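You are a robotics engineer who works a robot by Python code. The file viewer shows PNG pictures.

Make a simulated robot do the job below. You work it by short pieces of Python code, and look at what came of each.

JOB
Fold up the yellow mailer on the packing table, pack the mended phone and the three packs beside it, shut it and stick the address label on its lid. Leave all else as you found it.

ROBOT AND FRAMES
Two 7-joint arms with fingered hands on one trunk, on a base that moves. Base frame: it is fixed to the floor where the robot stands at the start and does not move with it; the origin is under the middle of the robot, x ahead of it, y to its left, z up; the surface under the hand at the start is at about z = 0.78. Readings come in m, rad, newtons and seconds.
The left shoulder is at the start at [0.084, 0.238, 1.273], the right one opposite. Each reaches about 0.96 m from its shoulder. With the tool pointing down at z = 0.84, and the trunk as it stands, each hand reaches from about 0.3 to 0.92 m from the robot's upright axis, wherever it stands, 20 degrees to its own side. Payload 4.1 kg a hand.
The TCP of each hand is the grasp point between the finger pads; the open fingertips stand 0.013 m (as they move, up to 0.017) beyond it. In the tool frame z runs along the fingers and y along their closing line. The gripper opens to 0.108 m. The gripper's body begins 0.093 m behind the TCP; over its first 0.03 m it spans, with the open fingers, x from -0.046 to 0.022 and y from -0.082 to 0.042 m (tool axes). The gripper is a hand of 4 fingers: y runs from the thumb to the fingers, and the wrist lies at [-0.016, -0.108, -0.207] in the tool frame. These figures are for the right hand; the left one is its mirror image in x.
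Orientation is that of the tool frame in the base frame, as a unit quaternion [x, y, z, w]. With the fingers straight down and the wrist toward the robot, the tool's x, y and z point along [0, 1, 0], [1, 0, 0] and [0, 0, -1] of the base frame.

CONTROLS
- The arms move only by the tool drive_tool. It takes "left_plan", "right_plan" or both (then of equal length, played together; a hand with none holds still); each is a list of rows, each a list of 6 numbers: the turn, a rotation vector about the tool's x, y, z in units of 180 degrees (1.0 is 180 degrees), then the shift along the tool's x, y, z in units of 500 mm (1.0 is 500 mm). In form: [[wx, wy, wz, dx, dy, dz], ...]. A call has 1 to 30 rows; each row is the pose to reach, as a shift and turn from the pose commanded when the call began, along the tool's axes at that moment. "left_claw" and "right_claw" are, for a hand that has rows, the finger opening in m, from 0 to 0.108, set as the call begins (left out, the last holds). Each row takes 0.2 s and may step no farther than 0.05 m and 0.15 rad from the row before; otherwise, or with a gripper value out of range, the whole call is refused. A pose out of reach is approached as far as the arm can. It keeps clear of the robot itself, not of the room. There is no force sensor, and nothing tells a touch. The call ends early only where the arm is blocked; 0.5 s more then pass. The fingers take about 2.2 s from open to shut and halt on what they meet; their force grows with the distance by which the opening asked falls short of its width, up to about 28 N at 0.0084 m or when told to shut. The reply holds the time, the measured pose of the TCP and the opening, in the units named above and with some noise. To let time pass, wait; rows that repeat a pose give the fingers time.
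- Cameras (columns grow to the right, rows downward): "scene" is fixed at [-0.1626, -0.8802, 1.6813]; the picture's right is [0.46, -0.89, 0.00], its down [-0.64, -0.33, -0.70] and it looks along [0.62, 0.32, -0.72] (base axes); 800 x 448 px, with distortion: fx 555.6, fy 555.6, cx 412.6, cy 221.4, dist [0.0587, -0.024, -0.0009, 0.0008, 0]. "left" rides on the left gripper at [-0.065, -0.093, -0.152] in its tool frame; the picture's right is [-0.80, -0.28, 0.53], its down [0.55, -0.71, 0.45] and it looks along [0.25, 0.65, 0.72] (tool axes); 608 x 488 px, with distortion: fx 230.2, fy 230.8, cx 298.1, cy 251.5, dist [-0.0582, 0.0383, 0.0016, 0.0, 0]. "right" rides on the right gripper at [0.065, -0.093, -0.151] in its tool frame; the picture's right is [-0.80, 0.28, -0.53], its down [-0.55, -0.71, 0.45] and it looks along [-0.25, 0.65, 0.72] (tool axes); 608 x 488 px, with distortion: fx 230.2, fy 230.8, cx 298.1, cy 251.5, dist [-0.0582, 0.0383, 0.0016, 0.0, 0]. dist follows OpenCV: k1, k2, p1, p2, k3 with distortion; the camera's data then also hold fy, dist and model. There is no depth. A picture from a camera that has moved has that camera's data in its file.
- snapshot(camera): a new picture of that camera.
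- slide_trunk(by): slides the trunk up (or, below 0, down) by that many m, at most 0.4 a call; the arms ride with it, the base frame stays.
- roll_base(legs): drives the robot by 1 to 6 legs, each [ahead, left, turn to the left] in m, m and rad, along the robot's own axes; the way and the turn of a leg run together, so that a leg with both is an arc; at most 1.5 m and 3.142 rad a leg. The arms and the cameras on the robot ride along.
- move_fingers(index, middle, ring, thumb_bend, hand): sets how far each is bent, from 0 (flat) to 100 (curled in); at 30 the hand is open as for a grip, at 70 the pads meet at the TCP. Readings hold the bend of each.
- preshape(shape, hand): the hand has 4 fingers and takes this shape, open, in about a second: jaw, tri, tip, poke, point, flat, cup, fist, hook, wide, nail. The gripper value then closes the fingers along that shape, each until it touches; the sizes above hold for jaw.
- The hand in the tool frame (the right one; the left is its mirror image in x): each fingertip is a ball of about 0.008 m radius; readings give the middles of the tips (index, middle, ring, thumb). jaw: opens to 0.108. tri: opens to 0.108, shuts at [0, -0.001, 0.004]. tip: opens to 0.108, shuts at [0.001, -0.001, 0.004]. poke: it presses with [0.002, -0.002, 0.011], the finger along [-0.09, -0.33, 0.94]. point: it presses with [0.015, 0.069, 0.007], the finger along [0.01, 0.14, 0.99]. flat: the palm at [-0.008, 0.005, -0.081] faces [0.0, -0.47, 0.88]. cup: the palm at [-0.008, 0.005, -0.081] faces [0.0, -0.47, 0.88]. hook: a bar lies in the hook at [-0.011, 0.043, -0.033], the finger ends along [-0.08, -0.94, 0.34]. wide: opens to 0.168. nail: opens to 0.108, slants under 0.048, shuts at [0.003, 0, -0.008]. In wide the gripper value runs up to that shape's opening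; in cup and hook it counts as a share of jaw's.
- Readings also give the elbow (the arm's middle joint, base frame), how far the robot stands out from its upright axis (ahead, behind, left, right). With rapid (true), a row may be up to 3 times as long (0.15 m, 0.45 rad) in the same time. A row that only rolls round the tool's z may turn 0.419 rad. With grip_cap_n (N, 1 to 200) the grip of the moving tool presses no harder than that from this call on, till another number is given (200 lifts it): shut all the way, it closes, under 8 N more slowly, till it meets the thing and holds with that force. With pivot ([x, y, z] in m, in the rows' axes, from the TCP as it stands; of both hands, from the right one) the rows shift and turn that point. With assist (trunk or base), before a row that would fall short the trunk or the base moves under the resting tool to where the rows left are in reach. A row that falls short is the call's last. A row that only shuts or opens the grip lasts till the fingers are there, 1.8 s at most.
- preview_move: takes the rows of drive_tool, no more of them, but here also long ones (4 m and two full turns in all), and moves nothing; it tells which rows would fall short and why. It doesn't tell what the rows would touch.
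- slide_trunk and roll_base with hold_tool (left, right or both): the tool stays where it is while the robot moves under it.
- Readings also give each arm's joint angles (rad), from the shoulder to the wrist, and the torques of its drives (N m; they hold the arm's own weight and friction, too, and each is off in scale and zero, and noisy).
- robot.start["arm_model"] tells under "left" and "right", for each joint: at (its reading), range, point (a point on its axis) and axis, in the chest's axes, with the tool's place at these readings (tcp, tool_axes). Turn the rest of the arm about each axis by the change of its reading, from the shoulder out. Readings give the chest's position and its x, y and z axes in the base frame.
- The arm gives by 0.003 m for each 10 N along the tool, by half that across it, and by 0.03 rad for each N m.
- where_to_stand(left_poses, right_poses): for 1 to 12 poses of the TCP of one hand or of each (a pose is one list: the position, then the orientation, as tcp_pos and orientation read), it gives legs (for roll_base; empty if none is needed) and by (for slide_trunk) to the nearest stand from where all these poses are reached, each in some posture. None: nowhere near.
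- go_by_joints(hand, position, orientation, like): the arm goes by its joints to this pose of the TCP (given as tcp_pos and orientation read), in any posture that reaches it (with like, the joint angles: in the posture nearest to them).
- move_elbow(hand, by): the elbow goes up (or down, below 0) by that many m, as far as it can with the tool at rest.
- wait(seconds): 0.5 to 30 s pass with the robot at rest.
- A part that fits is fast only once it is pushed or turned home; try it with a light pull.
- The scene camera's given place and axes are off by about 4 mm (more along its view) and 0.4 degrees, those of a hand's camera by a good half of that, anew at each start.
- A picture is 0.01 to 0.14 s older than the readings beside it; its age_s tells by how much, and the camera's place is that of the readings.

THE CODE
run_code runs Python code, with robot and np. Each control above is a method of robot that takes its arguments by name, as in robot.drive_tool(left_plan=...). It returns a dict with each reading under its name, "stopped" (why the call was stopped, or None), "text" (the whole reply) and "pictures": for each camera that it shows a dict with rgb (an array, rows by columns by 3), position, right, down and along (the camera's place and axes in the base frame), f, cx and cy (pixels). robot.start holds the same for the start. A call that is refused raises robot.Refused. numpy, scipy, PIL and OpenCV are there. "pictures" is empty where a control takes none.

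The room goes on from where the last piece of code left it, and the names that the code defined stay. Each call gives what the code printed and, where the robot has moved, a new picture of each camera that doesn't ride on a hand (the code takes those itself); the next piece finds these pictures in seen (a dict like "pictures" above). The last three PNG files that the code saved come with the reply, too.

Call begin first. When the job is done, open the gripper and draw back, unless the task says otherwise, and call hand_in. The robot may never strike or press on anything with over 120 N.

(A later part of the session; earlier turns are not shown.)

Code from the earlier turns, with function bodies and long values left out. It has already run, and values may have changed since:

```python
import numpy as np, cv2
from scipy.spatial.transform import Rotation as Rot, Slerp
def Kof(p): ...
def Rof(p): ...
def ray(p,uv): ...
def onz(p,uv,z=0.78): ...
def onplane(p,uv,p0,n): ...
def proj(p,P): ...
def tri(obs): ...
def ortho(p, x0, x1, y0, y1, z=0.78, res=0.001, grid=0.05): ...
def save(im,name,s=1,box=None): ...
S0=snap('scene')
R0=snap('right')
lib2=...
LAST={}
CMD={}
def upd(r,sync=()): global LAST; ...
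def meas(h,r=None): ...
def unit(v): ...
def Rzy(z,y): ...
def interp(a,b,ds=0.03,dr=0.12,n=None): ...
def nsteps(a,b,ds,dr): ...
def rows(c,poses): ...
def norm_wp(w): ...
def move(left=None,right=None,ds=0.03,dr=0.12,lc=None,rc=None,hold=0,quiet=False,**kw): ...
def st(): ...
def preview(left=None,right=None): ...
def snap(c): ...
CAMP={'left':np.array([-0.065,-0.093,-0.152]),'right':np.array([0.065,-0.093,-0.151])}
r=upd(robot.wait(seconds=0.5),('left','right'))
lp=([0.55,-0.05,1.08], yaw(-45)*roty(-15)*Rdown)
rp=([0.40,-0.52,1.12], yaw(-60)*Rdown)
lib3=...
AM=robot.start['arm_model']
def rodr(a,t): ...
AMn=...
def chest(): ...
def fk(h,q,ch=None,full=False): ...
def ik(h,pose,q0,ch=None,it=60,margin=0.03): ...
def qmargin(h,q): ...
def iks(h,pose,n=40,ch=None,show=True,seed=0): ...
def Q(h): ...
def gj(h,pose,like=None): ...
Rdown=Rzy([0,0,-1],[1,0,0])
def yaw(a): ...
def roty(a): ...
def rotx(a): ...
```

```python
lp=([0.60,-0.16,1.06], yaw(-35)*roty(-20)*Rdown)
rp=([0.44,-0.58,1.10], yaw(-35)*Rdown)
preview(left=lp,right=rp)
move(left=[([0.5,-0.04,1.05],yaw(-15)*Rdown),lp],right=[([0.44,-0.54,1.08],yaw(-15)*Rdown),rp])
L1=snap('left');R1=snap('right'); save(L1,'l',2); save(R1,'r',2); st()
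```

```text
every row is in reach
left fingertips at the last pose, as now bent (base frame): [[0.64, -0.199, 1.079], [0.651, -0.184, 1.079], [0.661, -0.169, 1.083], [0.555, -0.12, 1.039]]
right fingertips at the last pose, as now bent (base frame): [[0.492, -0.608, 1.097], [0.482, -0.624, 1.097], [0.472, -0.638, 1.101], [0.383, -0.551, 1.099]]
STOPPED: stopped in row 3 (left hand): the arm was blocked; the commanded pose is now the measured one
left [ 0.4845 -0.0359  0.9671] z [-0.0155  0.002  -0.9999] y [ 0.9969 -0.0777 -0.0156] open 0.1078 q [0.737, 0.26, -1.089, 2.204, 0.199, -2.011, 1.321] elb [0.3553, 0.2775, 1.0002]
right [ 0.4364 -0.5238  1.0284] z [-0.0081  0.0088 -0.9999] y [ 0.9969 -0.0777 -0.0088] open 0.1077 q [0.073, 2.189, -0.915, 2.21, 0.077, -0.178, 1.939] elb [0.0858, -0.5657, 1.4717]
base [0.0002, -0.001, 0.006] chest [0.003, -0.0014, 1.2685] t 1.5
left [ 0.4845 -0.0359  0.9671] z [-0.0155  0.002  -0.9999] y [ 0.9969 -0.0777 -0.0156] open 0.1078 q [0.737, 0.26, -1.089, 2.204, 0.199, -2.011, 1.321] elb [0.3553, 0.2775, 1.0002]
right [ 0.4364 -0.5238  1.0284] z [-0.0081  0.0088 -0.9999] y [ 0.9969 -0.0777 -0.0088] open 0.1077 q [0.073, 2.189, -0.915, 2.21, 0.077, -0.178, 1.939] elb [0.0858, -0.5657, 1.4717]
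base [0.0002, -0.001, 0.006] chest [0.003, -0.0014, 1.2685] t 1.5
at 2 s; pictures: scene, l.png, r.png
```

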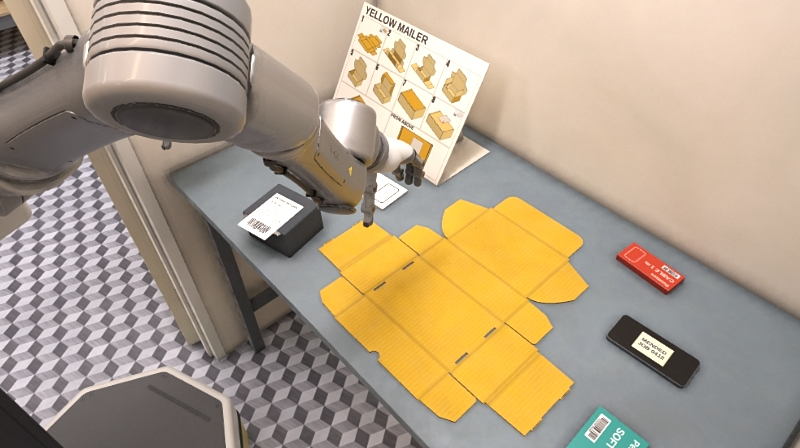

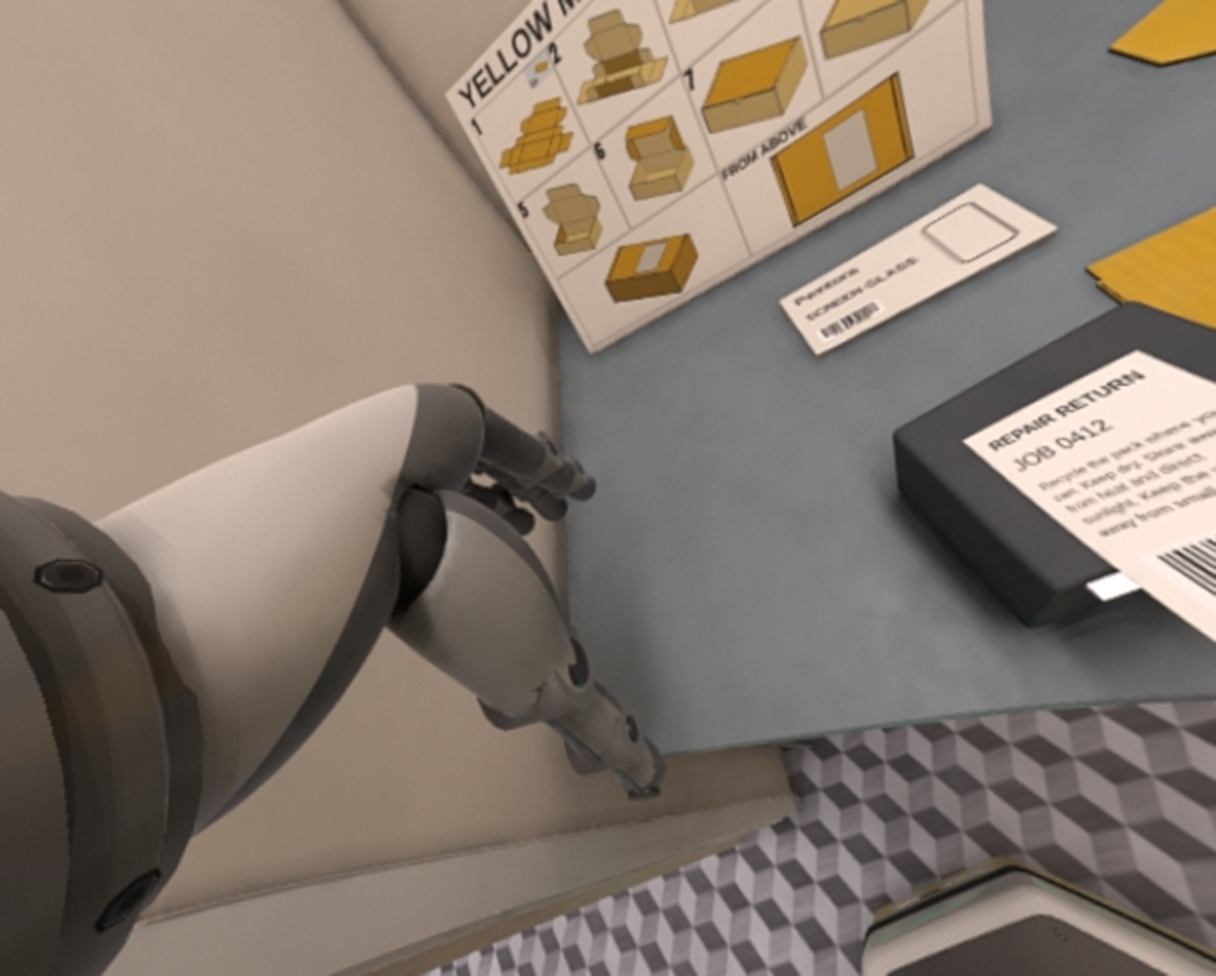

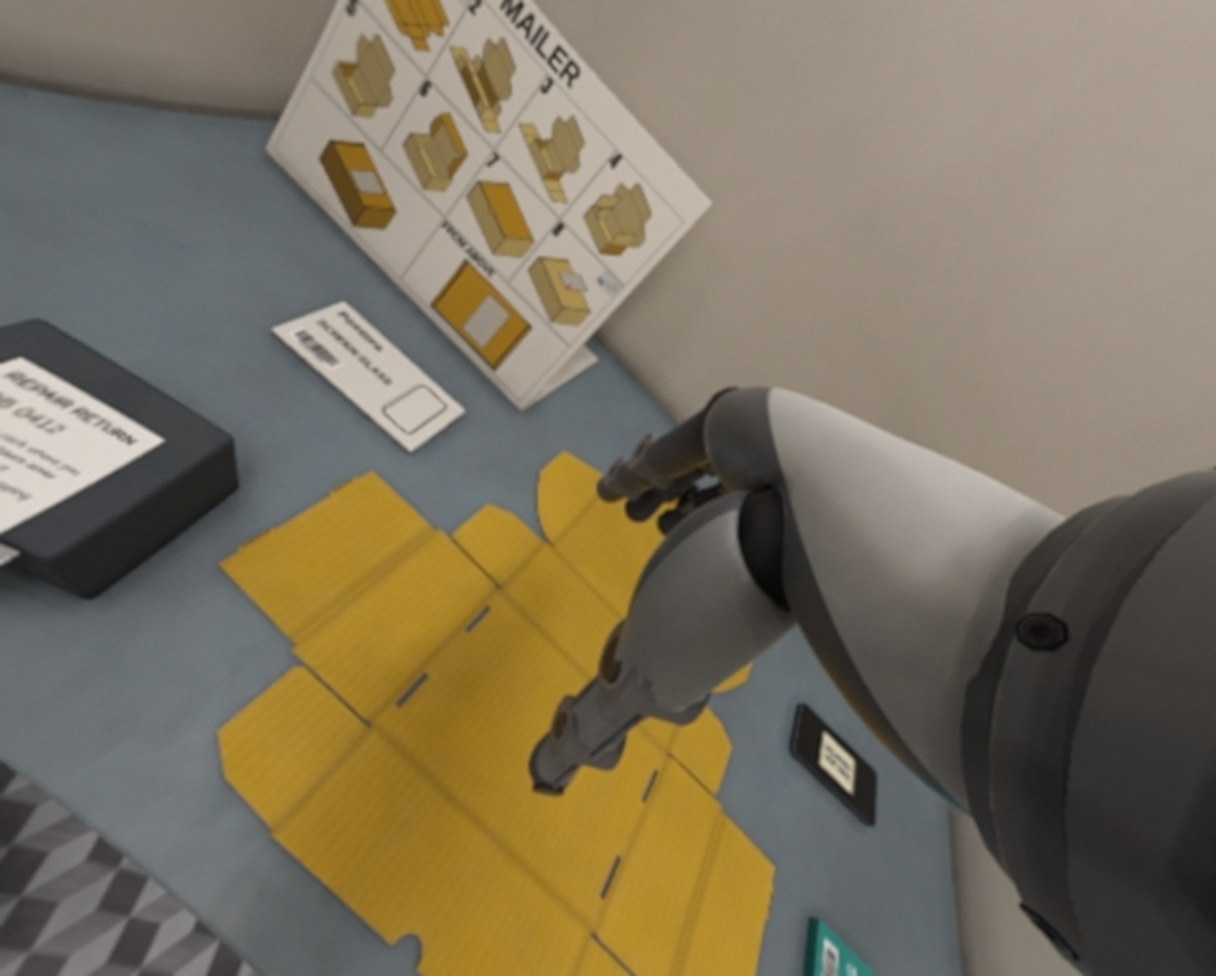

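```python
S1=seen['scene']
hd=np.radians(-18.5); U=np.array([np.cos(hd),np.sin(hd),0]); V=np.array([-np.sin(hd),np.cos(hd),0])
def tf(P): P=np.atleast_2d(P); return np.c_[P@U,P@V,P[:,2]]
print('floor pts',tf(onz(S1,[(187,344),(205,348),(216,360),(226,356),(250,340),(258,352)],0)))
print('table',tf(onz(S1,[(170,178),(330,100),(470,128),(795,318),(430,447),(799,420)],0.78)))
print('elbow',tf(np.array(LAST['left_elbow'])))
print(LAST['left_joint torques'],LAST['stands out'])
print('floorL',tf(onz(L1,[(398,400),(393,375),(350,415),(170,487)],0)))
save(S1,'s',3,(0,0,330,448))
```

```text
floor pts [[ 0.2956  0.4063 -0.    ]
 [ 0.3313  0.349  -0.    ]
 [ 0.3341  0.2816  0.    ]
 [ 0.3659  0.2715  0.    ]
 [ 0.4578  0.2687  0.    ]
 [ 0.4513  0.2089  0.    ]]
table [[ 0.416   0.258   0.78  ]
 [ 0.9039  0.2554  0.78  ]
 [ 1.092  -0.1123  0.78  ]
 [ 1.0779 -0.9459  0.78  ]
 [ 0.4024 -0.6408  0.78  ]
 [ 0.874  -1.0276  0.78  ]]
elbow [[0.2489 0.3759 1.0002]]
[27.58, -0.85, 7.68, 5.13, -1.4, 0.23, -0.07] [0.568, 0.289, 0.353, 0.643]
floorL [[0.3787 0.2681 0.    ]
 [0.4664 0.2607 0.    ]
 [0.3429 0.4804 0.    ]
 [0.0938 1.6135 0.    ]]
at 2 s; pictures: s.png
```

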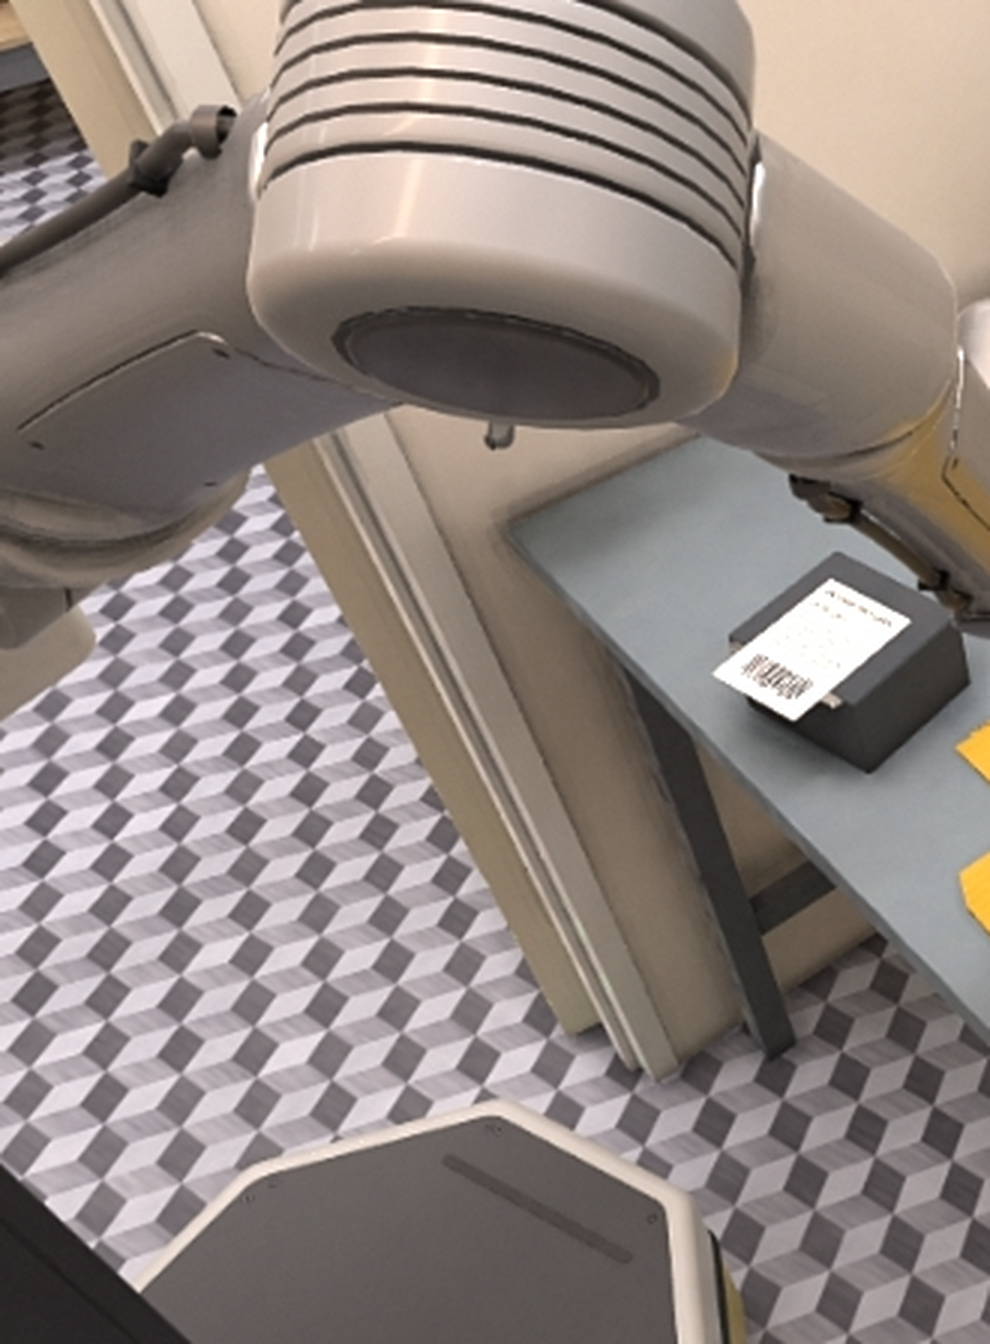

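```python
def roll(legs,**k):
    r=robot.roll_base(legs=[list(map(float,l)) for l in legs],**k); upd(r,('left','right')); print('stopped',r['stopped']); return r
roll([np.r_[(-0.06*U)[:2],0]])
print(LAST['left_joint torques']); st()
roll([np.r_[(-0.17*V)[:2],0]])
print(LAST['left_joint torques']); st()
R1=snap('right'); save(R1,'r',2)
print(tf(onz(R1,[(475,420),(492,485)])))
```

```text
stopped None
[17.56, -1.28, 7.38, 4.9, -1.44, 0.19, -0.04]
left [ 0.4267 -0.0168  0.9676] z [-0.014   0.0033 -0.9999] y [ 0.9973 -0.0721 -0.0142] open 0.1078 q [0.737, 0.26, -1.091, 2.208, 0.194, -2.012, 1.323] elb [0.2909, 0.2976, 1.0003]
right [ 0.3802 -0.5042  1.0277] z [-0.004   0.0072 -1.    ] y [ 0.9974 -0.0721 -0.0045] open 0.1077 q [0.099, 2.187, -0.941, 2.213, 0.061, -0.183, 1.946] elb [0.0266, -0.5469, 1.4716]
base [-0.0558, 0.0163, 0.007] chest [-0.056, 0.016, 1.2679] t 3.1
stopped None
[16.74, -1.14, 6.72, 4.98, -1.46, 0.32, 0.02]
left [ 0.3716 -0.1799  0.9673] z [-0.0155  0.002  -0.9999] y [ 0.9973 -0.0721 -0.0156] open 0.1078 q [0.735, 0.262, -1.091, 2.211, 0.194, -2.012, 1.323] elb [0.2348, 0.1302, 0.9971]
right [ 0.3278 -0.6693  1.0275] z [-0.0026  0.0058 -1.    ] y [ 0.9976 -0.0693 -0.003 ] open 0.1077 q [0.103, 2.189, -0.942, 2.217, 0.059, -0.185, 1.948] elb [-0.0241, -0.7143, 1.4677]
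base [-0.1126, -0.1469, 0.008] chest [-0.1099, -0.1511, 1.2681] t 5.3
[[ 0.8224 -1.2056  0.78  ]
 [ 0.7099 -1.2391  0.78  ]]
at 5 s; pictures: scene, r.png
```

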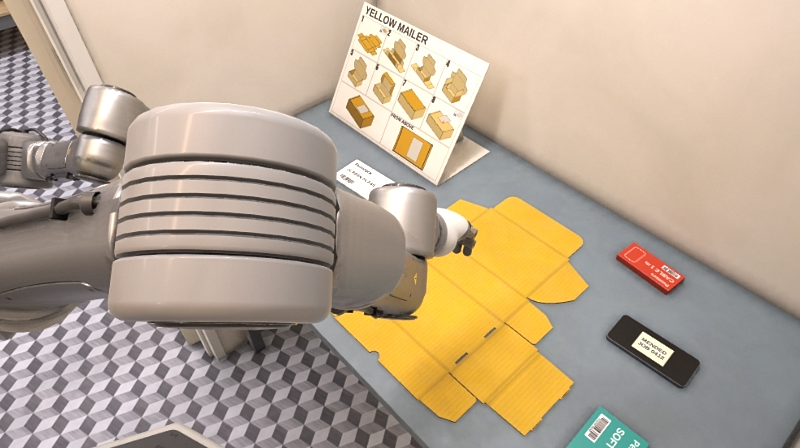

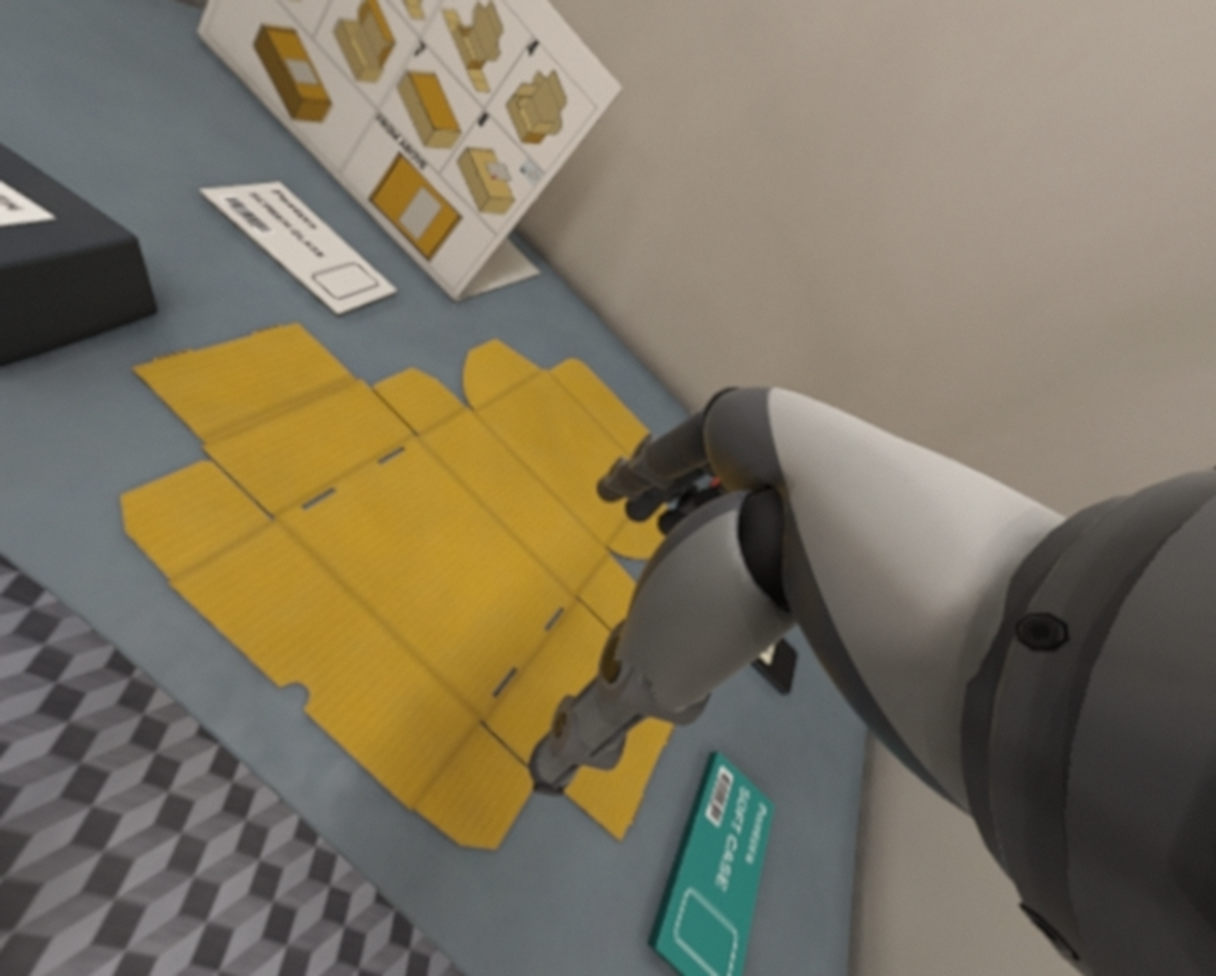

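```python
print(tf(onz(R1,[(434,370),(428,430),(425,485)])))
b=np.array(LAST['robot x, y, heading'])
rp=(np.array([0.40,-0.52,1.0]), yaw(20)*Rdown)
sols=iks('right',rp)
print(tf(np.array(LAST['right_elbow'])))
```

```text
[[ 0.8457 -1.0363  0.78  ]
 [ 0.6904 -1.0294  0.78  ]
 [ 0.5941 -1.0275  0.78  ]]
[ 1.69 -0.1   2.03  2.04 -0.91 -1.71 -1.96] marg 0.30 elb [ 0.34 -0.25  1.28]
[ 0.16  0.67  0.14  2.33  0.85 -1.72  0.16] marg 0.19 elb [ 0.05 -0.63  0.98]
[ 0.09  1.24 -0.18  2.34  0.97 -1.16  0.51] marg 0.18 elb [ 0.02 -0.75  1.14]
[-0.95  2.35  0.24  1.95 -0.84 -0.02  2.83] marg 0.17 elb [ 0.11 -0.68  1.46]
[ 0.22  1.53 -0.49  2.34  0.94 -0.86  0.71] marg 0.17 elb [ 0.02 -0.77  1.25]
[ 1.07  1.74 -1.58  2.34  0.7  -0.54  1.03] marg 0.17 elb [ 0.05 -0.75  1.35]
[-1.    2.28  0.28  2.11  0.   -0.17  1.92] marg 0.15 elb [ 0.09 -0.7   1.44]
[ 0.22  0.58  0.45  2.02 -2.27  1.79  2.86] marg 0.14 elb [ 0.07 -0.6   0.97]
[ 1.84  1.67 -2.52  2.28  0.38 -0.37  1.37] marg 0.05 elb [ 0.08 -0.73  1.41]
[1.91 0.05 2.54 2.35 2.26 1.49 0.65] marg 0.03 elb [ 0.34 -0.27  1.37]
[ 1.4  -0.25  1.97  2.33  2.49  1.98  1.07] marg 0.03 elb [ 0.31 -0.23  1.17]
[ 2.05  0.3   2.54  1.99 -1.17 -1.2  -2.29] marg 0.03 elb [ 0.33 -0.35  1.45]
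[[ 0.2038 -0.685   1.4677]]
at 5 s; pictures: none, as the robot has not moved
```

```python
gj('right',rp,like=[0.16,0.67,0.14,2.33,0.85,-1.72,0.16]); st(); print(LAST['stands out'])
def roll_to(u,v,h=-18.5,**k):
    b=np.array(LAST['robot x, y, heading']); tgt=u*U+v*V
    d=yaw(-np.degrees(b[2])).apply(tgt-np.r_[b[:2],0])
    return roll([[d[0],d[1],0]]+([[0,0,np.radians(h)-b[2]]] if abs(np.radians(h)-b[2])>0.01 else []),**k)
roll_to(-0.06,-0.40); st(); print(LAST['stands out'])
```

```text
left [ 0.3716 -0.1804  0.9673] z [-0.0155  0.002  -0.9999] y [ 0.9973 -0.0721 -0.0156] open 0.1078 q [0.737, 0.26, -1.093, 2.211, 0.194, -2.014, 1.325] elb [0.2357, 0.132, 1.0002]
right [ 0.4001 -0.5197  0.999 ] z [ 0.0005 -0.0028 -1.    ] y [ 0.94    0.3412 -0.0005] open 0.1077 q [0.108, 0.89, 0.037, 2.347, 0.92, -1.52, 0.307] elb [0.0289, -0.683, 1.0325]
base [-0.1125, -0.1468, 0.008] chest [-0.1095, -0.1509, 1.2681] t 9.0
[0.594, 0.289, 0.353, 0.623]
stopped None
left [ 0.2598 -0.5612  0.9674] z [-0.0116  0.0068 -0.9999] y [ 0.9122 -0.4095 -0.0133] open 0.1078 q [0.737, 0.26, -1.093, 2.211, 0.194, -2.014, 1.325] elb [0.2375, -0.2229, 0.9986]
right [ 0.1683 -0.8888  0.9998] z [-0.0028 -0.0028 -1.    ] y [ 1.     -0.0028 -0.0028] open 0.1077 q [0.108, 0.89, 0.037, 2.347, 0.92, -1.52, 0.307] elb [-0.2367, -0.9161, 1.0326]
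base [-0.1882, -0.3644, -0.344] chest [-0.1836, -0.3666, 1.2669] t 11.9
[0.594, 0.289, 0.353, 0.622]
at 12 s; pictures: scene
```

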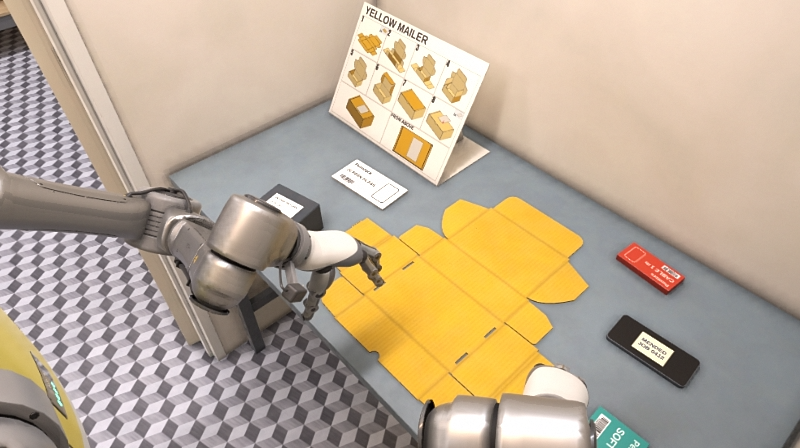

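```python
lib4 = r'''
TW=Rot.from_euler('z',18.5,degrees=True)   # base -> table axes
def meas(h,r=None):
    r=r or LAST
    return (TW.apply(np.array(r[h+'_tcp_pos'],float)),TW*Rot.from_quat(r[h+'_orientation']))
def chest():
    return TW.apply(np.array(LAST['chest position'])),TW.as_matrix()@np.array(LAST['chest axes']).T
def conv(p):
    p=dict(p)
    for k in ('position','right','down','along'): p[k]=TW.apply(np.array(p[k],float))
    return p
def snap(c): return conv(robot.snapshot(camera=c)['pictures'][c])
def elb(h): return TW.apply(np.array(LAST[h+'_elbow']))
def base():
    b=LAST['robot x, y, heading']; return np.r_[TW.apply([b[0],b[1],0])[:2],np.degrees(b[2])+18.5]
def tips(h):
    p,R=meas(h); return p+R.apply(np.array(LAST[h+'_fingertips']))
def st():
    for h in ('left','right'):
        m=meas(h); print(h,np.round(m[0],4),'z',np.round(m[1].as_matrix()[:,2],2),'y',np.round(m[1].as_matrix()[:,1],2),'open',LAST[h+'_opening'],'q',np.round(Q(h),2),'elb',np.round(elb(h),2))
    print('base',np.round(base(),3),'chestz',LAST['chest position'][2],'t',LAST['time_s'])
def gj(h,pose,like=None):
    a=dict(hand=h,position=list(map(float,TW.inv().apply(np.array(pose[0],float)))),orientation=list(map(float,(TW.inv()*pose[1]).as_quat())))
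    if like is not None: a['like']=list(map(float,like))
    r=robot.go_by_joints(**a); upd(r,(h,))
    if r['stopped']: print('STOPPED',r['stopped'])
    return r
def roll(legs,**k):
    r=robot.roll_base(legs=[list(map(float,l)) for l in legs],**k); upd(r,('left','right'))
    if r['stopped']: print('STOPPED',r['stopped'])
    return r
def roll_to(u,v,h=None,**k):
    b=base(); d=yaw(-b[2]).apply([u-b[0],v-b[1],0])
    legs=[[d[0],d[1],0]]
    if h is not None and abs(h-b[2])>0.5: legs.append([0,0,np.radians(h-b[2])])
    return roll(legs,**k)
def shape(h,s):
    r=robot.preshape(shape=s,hand=h); upd(r); return r
def fingers(h,**k):
    r=robot.move_fingers(hand=h,**k); upd(r); return r
def wait(s=0.5): return upd(robot.wait(seconds=s))
def sync():
    upd(robot.wait(seconds=0.5),('left','right'))
'''
open('lib4.py','w').write(lib4); exec(lib4)
S0t=conv(S0)
sync(); st(); print(LAST['right_joint torques'])
p,R=CMD['right']
r=upd(robot.move_elbow(hand='right',by=-0.06),('right',)); st()
move(right=(p+[0.06,0.10,0.0],R)); st()
save(snap('right'),'r',2)
```

```text
left [ 0.4243 -0.4501  0.9676] z [-0.01  0.   -1.  ] y [ 1.   -0.1  -0.01] open 0.1078 q [ 0.74  0.26 -1.09  2.21  0.19 -2.01  1.32] elb [ 0.3  -0.14  1.  ]
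right [ 0.4416 -0.7899  0.9996] z [-0. -0. -1.] y [ 0.95  0.32 -0.  ] open 0.1077 q [ 0.11  0.89  0.04  2.35  0.92 -1.52  0.31] elb [ 0.07 -0.94  1.03]
base [-0.063 -0.405 -1.21 ] chestz 1.2669 t 12.4
[10.72, 12.74, 5.16, 4.18, -1.47, 0.65, 0.43]
left [ 0.4244 -0.4498  0.9674] z [-0.01  0.   -1.  ] y [ 1.   -0.1  -0.01] open 0.1078 q [ 0.74  0.26 -1.09  2.21  0.19 -2.02  1.32] elb [ 0.3  -0.14  1.  ]
right [ 0.4416 -0.7896  0.9995] z [-0.  0. -1.] y [0.95 0.32 0.  ] open 0.1077 q [ 0.17  0.62  0.18  2.34  0.83 -1.77  0.13] elb [ 0.1  -0.87  0.97]
base [-0.063 -0.405 -1.21 ] chestz 1.2668 t 13.3
right err mm [ 0.9 -0.3  1.3] rot [-0.006  0.001 -0.001] open 0.1077
left [ 0.4224 -0.4507  0.9675] z [-0.01  0.   -1.  ] y [ 1.   -0.1  -0.01] open 0.1078 q [ 0.74  0.26 -1.09  2.21  0.19 -2.02  1.32] elb [ 0.3  -0.14  1.  ]
right [ 0.5025 -0.6902  1.0009] z [-0.   -0.01 -1.  ] y [ 0.95  0.32 -0.01] open 0.1077 q [ 0.37  0.58 -0.15  2.26  0.65 -1.75  0.32] elb [ 0.17 -0.84  0.98]
base [-0.063 -0.405 -1.21 ] chestz 1.2673 t 14.6
at 15 s; pictures: scene, r.png
```

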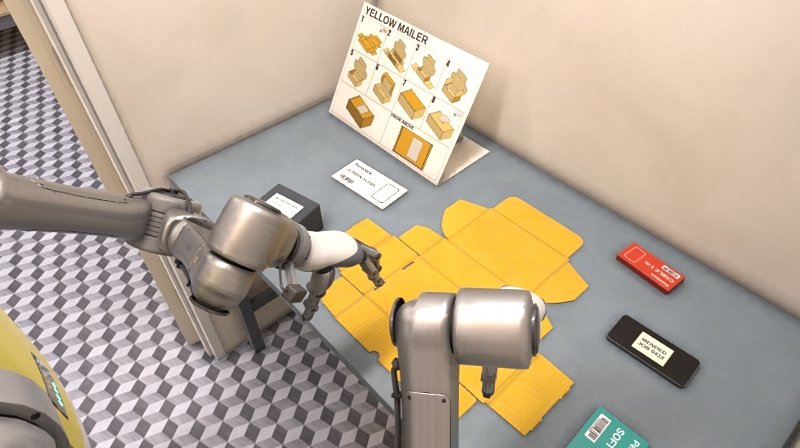

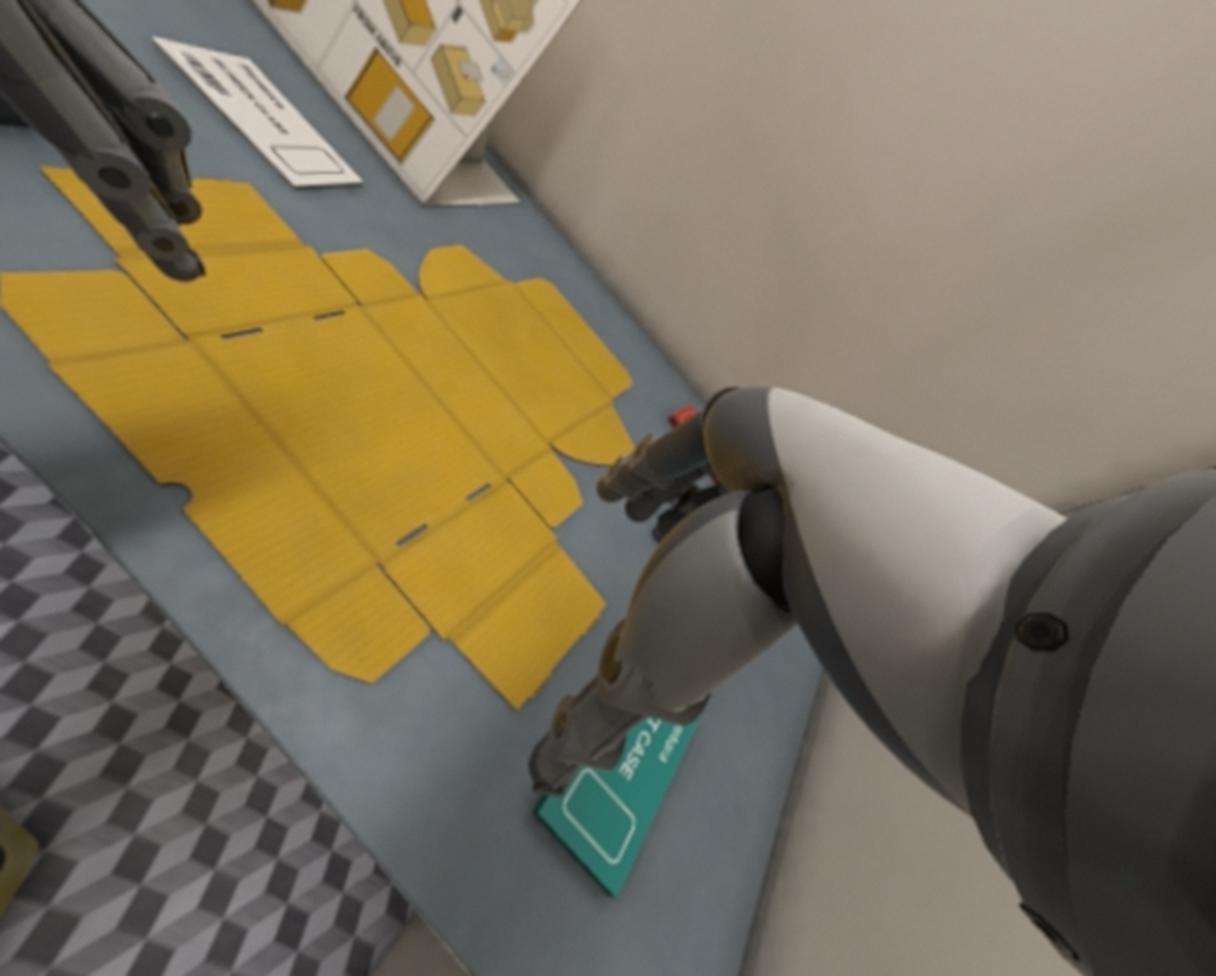

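```python
Rl=roty(-15)*yaw(-15)*Rdown
cam=np.array([0.63,-0.06,1.06]); lp=(cam-Rl.apply(CAMP['left']),Rl); print(lp[0])
iks('left',lp,show=5)
p,R=CMD['left']
move(left=[(p+[0.08,0.05,0.03],R),([0.62,-0.2,1.0],Rl),lp]); st()
L=snap('left'); save(L,'l',2)
def rectify(p,o,ex,ey,w,h,res):
    a=np.arange(0,w,res); b=np.arange(0,h,res); A,B=np.meshgrid(a,b)
    P=np.array(o)+A.reshape(-1,1)*np.array(ex)+B.reshape(-1,1)*np.array(ey)
    uv=proj(p,P).astype(np.float32)
    return cv2.remap(p['rgb'],uv[:,0].reshape(A.shape),uv[:,1].reshape(A.shape),cv2.INTER_CUBIC)
save(rectify(L,[1.01,0.22,1.07],[0,-1,0],unit([-0.135,0,-0.27]),0.46,0.33,0.0003),'card')
```

```text
[ 0.7724 -0.0213  0.9408]
[ 0.94  1.01 -1.13  1.3   0.89 -0.47  0.54] marg 1.21 elb [0.29 0.09 1.18]
[ 0.72  0.76 -0.49  1.27  0.79 -0.8   0.12] marg 1.16 elb [0.28 0.05 1.08]
[ 1.16  1.07 -1.62  1.28  0.74 -0.24  0.98] marg 0.95 elb [0.31 0.09 1.24]
[ 0.71  0.41  0.09  1.22  0.52 -1.07 -0.29] marg 0.81 elb [ 0.3  -0.05  1.03]
[ 1.29  1.05 -1.93  1.1  -0.11  0.02  2.  ] marg 0.64 elb [0.32 0.08 1.26]
left err mm [-2.5  2.3  0.3] rot [-0.006  0.    -0.001] open 0.1078
left [ 0.7699 -0.019   0.9411] z [ 0.26 -0.01 -0.97] y [ 0.93 -0.26  0.25] open 0.1078 q [ 0.76  0.88 -0.7   1.32  0.85 -0.68  0.28] elb [0.28 0.08 1.12]
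right [ 0.5025 -0.6892  1.0008] z [-0.   -0.01 -1.  ] y [ 0.95  0.32 -0.  ] open 0.1077 q [ 0.37  0.58 -0.15  2.26  0.64 -1.74  0.32] elb [ 0.17 -0.84  0.98]
base [-0.063 -0.405 -1.21 ] chestz 1.2683 t 19.7
at 20 s; pictures: scene, l.png, card.png
```

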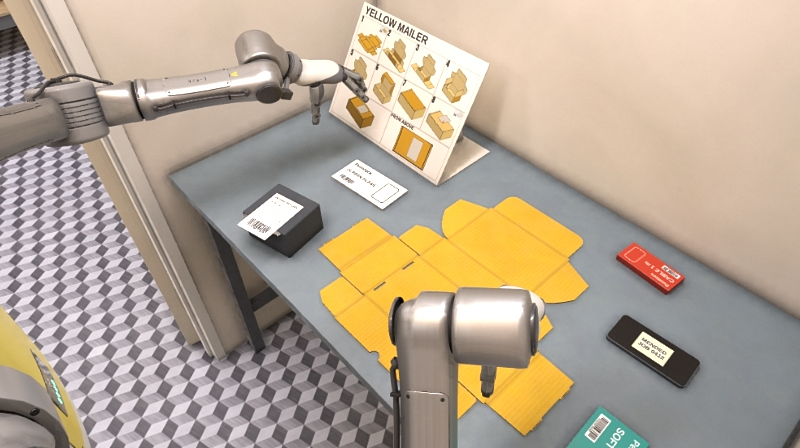

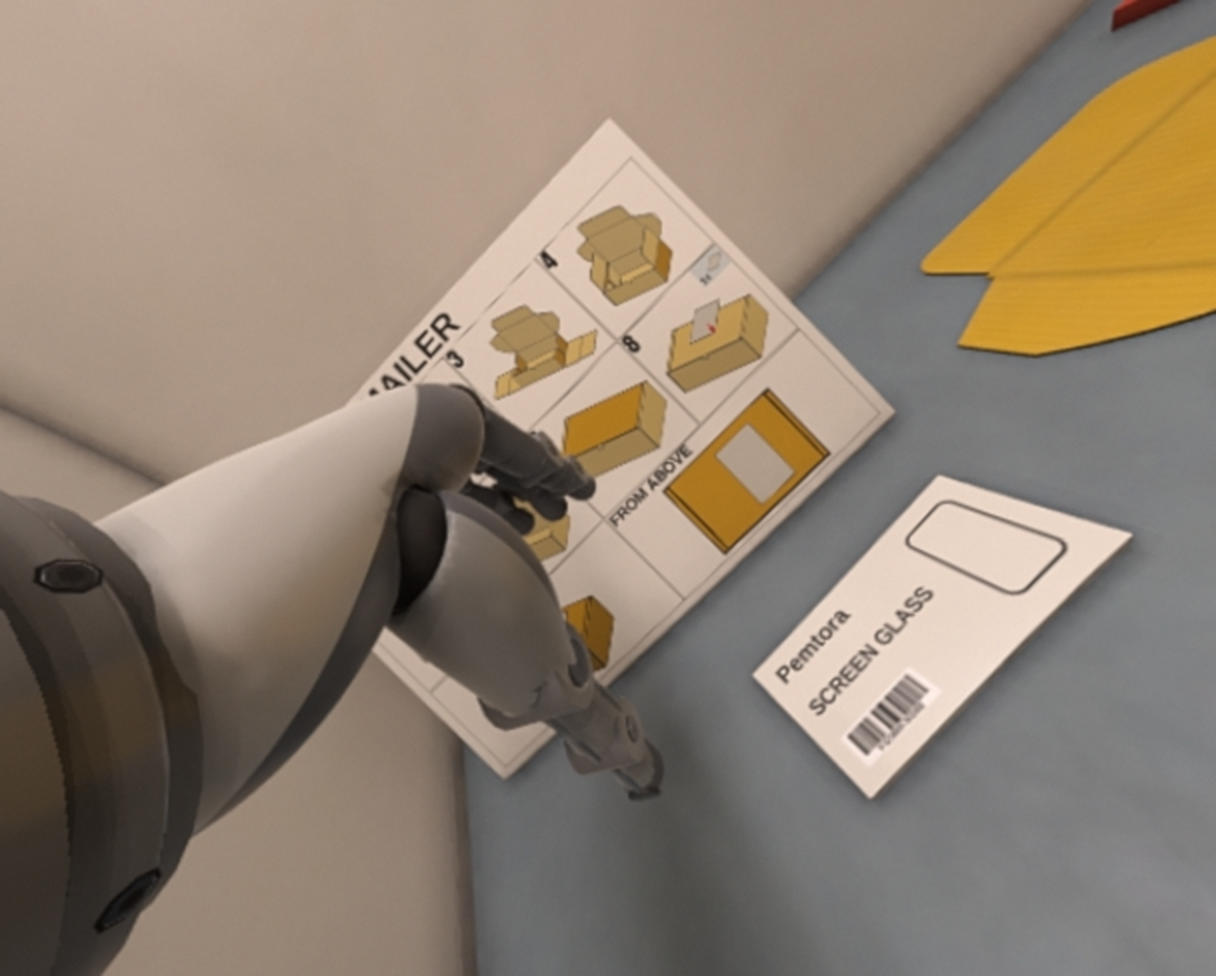

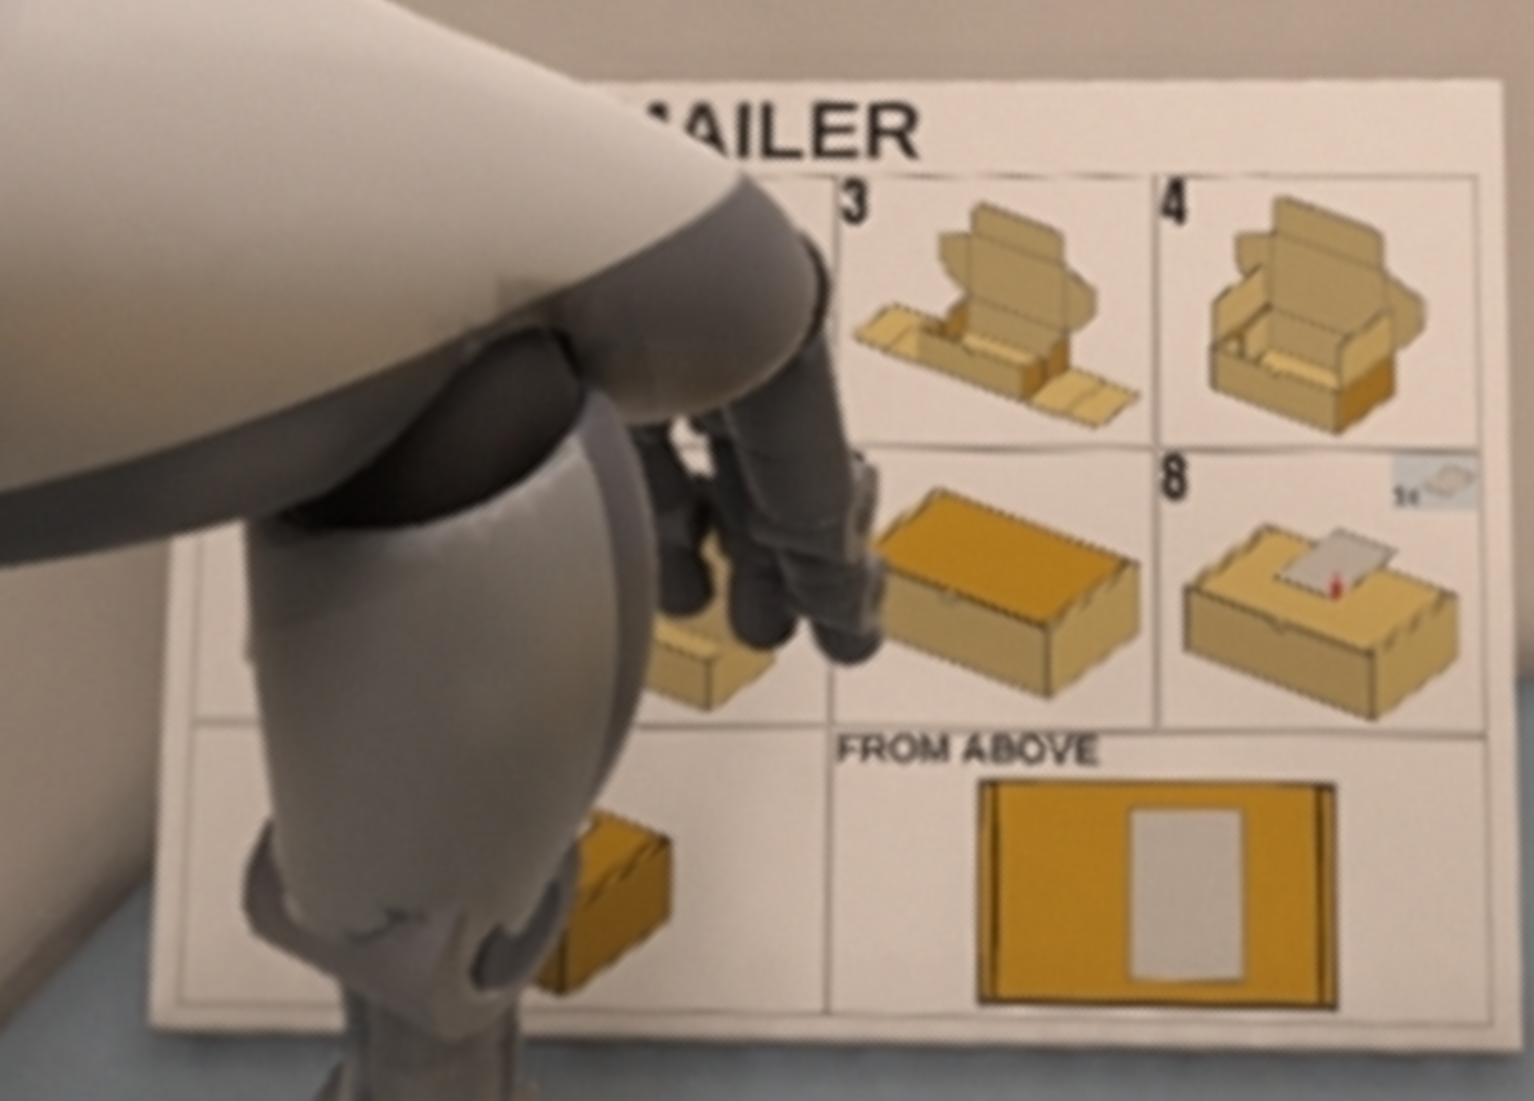

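```python
Rl=roty(10)*yaw(-5)*Rdown
cam=np.array([0.70,0.03,1.04]); lp=(cam-Rl.apply(CAMP['left']),Rl); print(lp[0])
q,e=ik('left',lp,Q('left')); print(q,e,fk('left',q,full=True)[2])
move(left=lp); st()
L=snap('left'); save(L,'l',2)
save(rectify(L,[1.01,0.22,1.07],[0,-1,0],unit([-0.135,0,-0.27]),0.46,0.33,0.0003),'card')
```

```text
[0.7704 0.0866 0.8732]
[ 1.109   0.7723 -1.1872  0.5862  1.5921 -0.8472 -0.1022] 0.028889184881571987 [[ 0.014  -0.2375  1.2681]
 [ 0.0348 -0.1678  1.2794]
 [ 0.1274 -0.1062  1.251 ]
 [ 0.3604  0.011   1.1815]
 [ 0.4625  0.0404  1.1523]
 [ 0.6791  0.101   1.0886]
 [ 0.7034  0.0974  1.0394]]
left err mm [  1.  -15.    9.3] rot [ 0.    -0.062 -0.025] open 0.1078
left [0.7714 0.0717 0.8825] z [-0.11  0.   -0.99] y [ 0.99 -0.11 -0.11] open 0.1078 q [ 1.15  0.69 -1.07  0.4   1.57 -0.83 -0.26] elb [ 0.38 -0.02  1.18]
right [ 0.5025 -0.6894  1.0006] z [-0.   -0.01 -1.  ] y [ 0.95  0.32 -0.  ] open 0.1077 q [ 0.37  0.58 -0.15  2.26  0.64 -1.74  0.32] elb [ 0.17 -0.84  0.98]
base [-0.063 -0.405 -1.21 ] chestz 1.2683 t 21.5
at 21 s; pictures: scene, l.png, card.png
```

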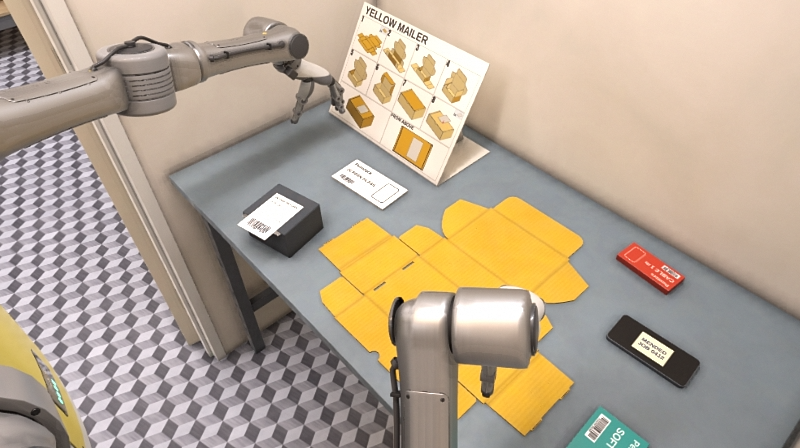

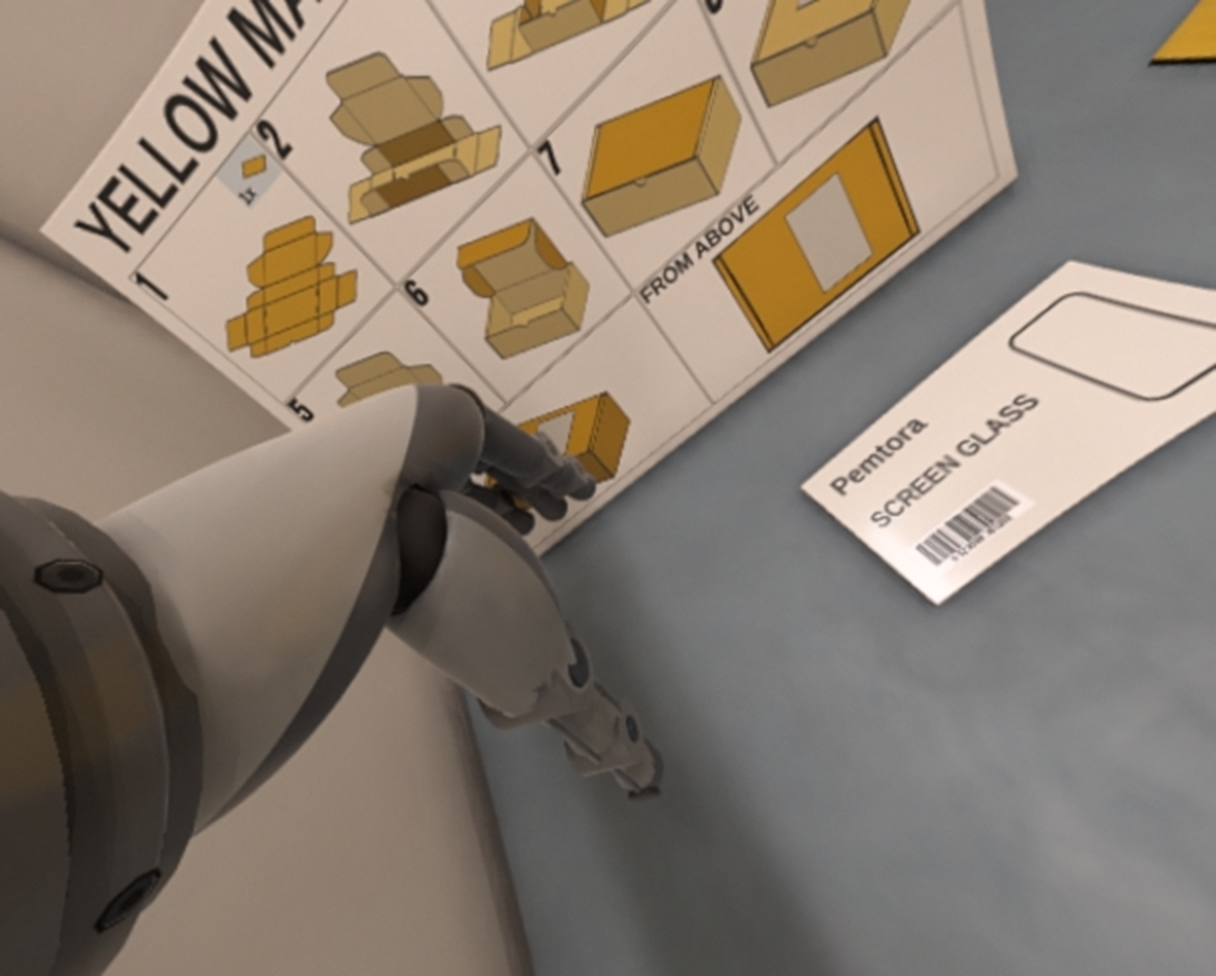

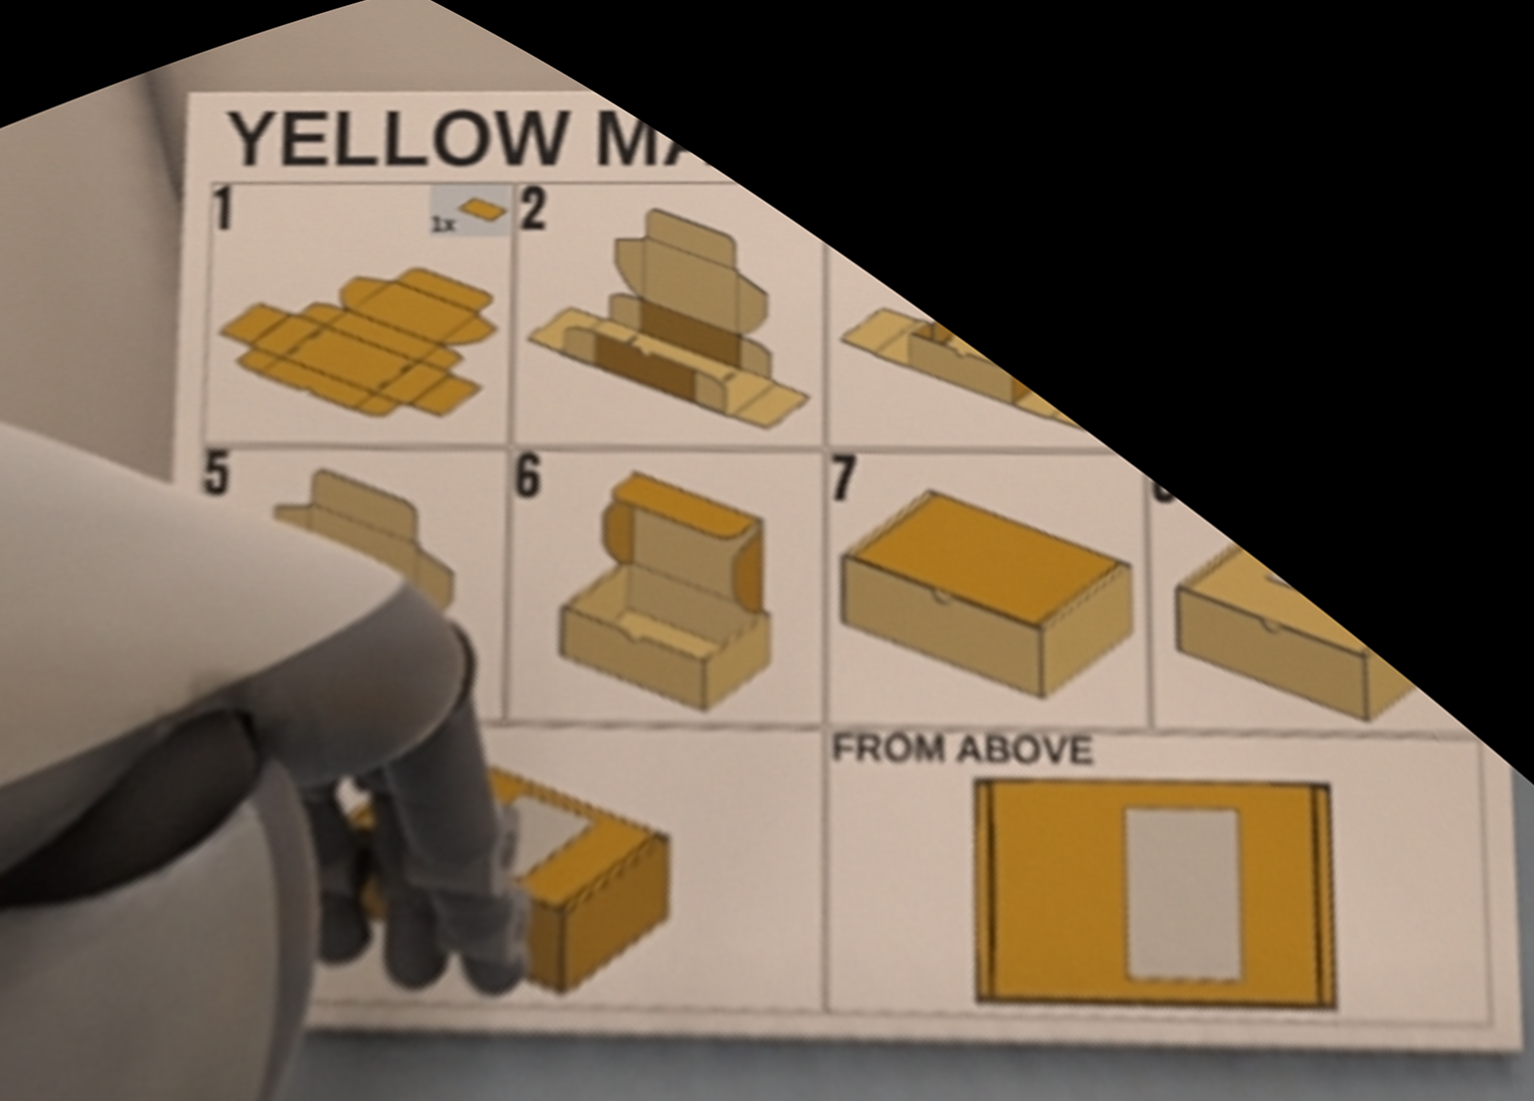

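```python
print(LAST['text'][:300])
sync()
move(left=[([0.68,-0.05,0.98],yaw(-15)*Rdown),([0.58,-0.2,1.0],yaw(-40)*Rdown)])
move(right=([0.56,-0.66,1.0],yaw(45)*Rdown)); st()
L=snap('left');R=snap('right');S=snap('scene')
save(ortho(L,0.38,1.0,-0.85,-0.05,res=0.0006),'ol');save(ortho(R,0.38,1.0,-0.85,-0.05,res=0.0006),'or');save(ortho(S0t,0.38,1.0,-0.85,-0.05,res=0.0006),'os')
```

```text
time_s: 21.5
left_tcp_pos: [0.7543, -0.1768, 0.8825]
left_orientation: [0.842, 0.537, -0.034, -0.045]
left_opening: 0.1078
left_shape: jaw
left_bend: [30.0, 30.0, 30.0, 30.0]
left_fingertips: [[-0.0087, 0.0617, 0.0037], [0.0106, 0.0614, 0.0043], [0.0288, 0.0622, -0.0004], [0.0074, -0.0611, 0.002]]
l
left err mm [-5.9 -1.7  0.9] rot [-0.001  0.002 -0.005] open 0.1078
right err mm [-1.6 -1.4  0. ] rot [-0.    -0.002 -0.003] open 0.1077
left [ 0.5736 -0.2017  1.0011] z [-0. -0. -1.] y [ 0.76 -0.65 -0.  ] open 0.1078 q [ 1.01  1.2  -1.15  2.08  1.08 -0.85  0.54] elb [0.26 0.14 1.24]
right [ 0.5584 -0.6614  1.    ] z [ 0. -0. -1.] y [0.71 0.7  0.  ] open 0.1077 q [ 0.52  0.6  -0.16  2.01  0.97 -1.63 -0.1 ] elb [ 0.22 -0.84  1.01]
base [-0.063 -0.405 -1.21 ] chestz 1.2685 t 27.4
at 27 s; pictures: scene, ol.png, or.png, os.png
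```

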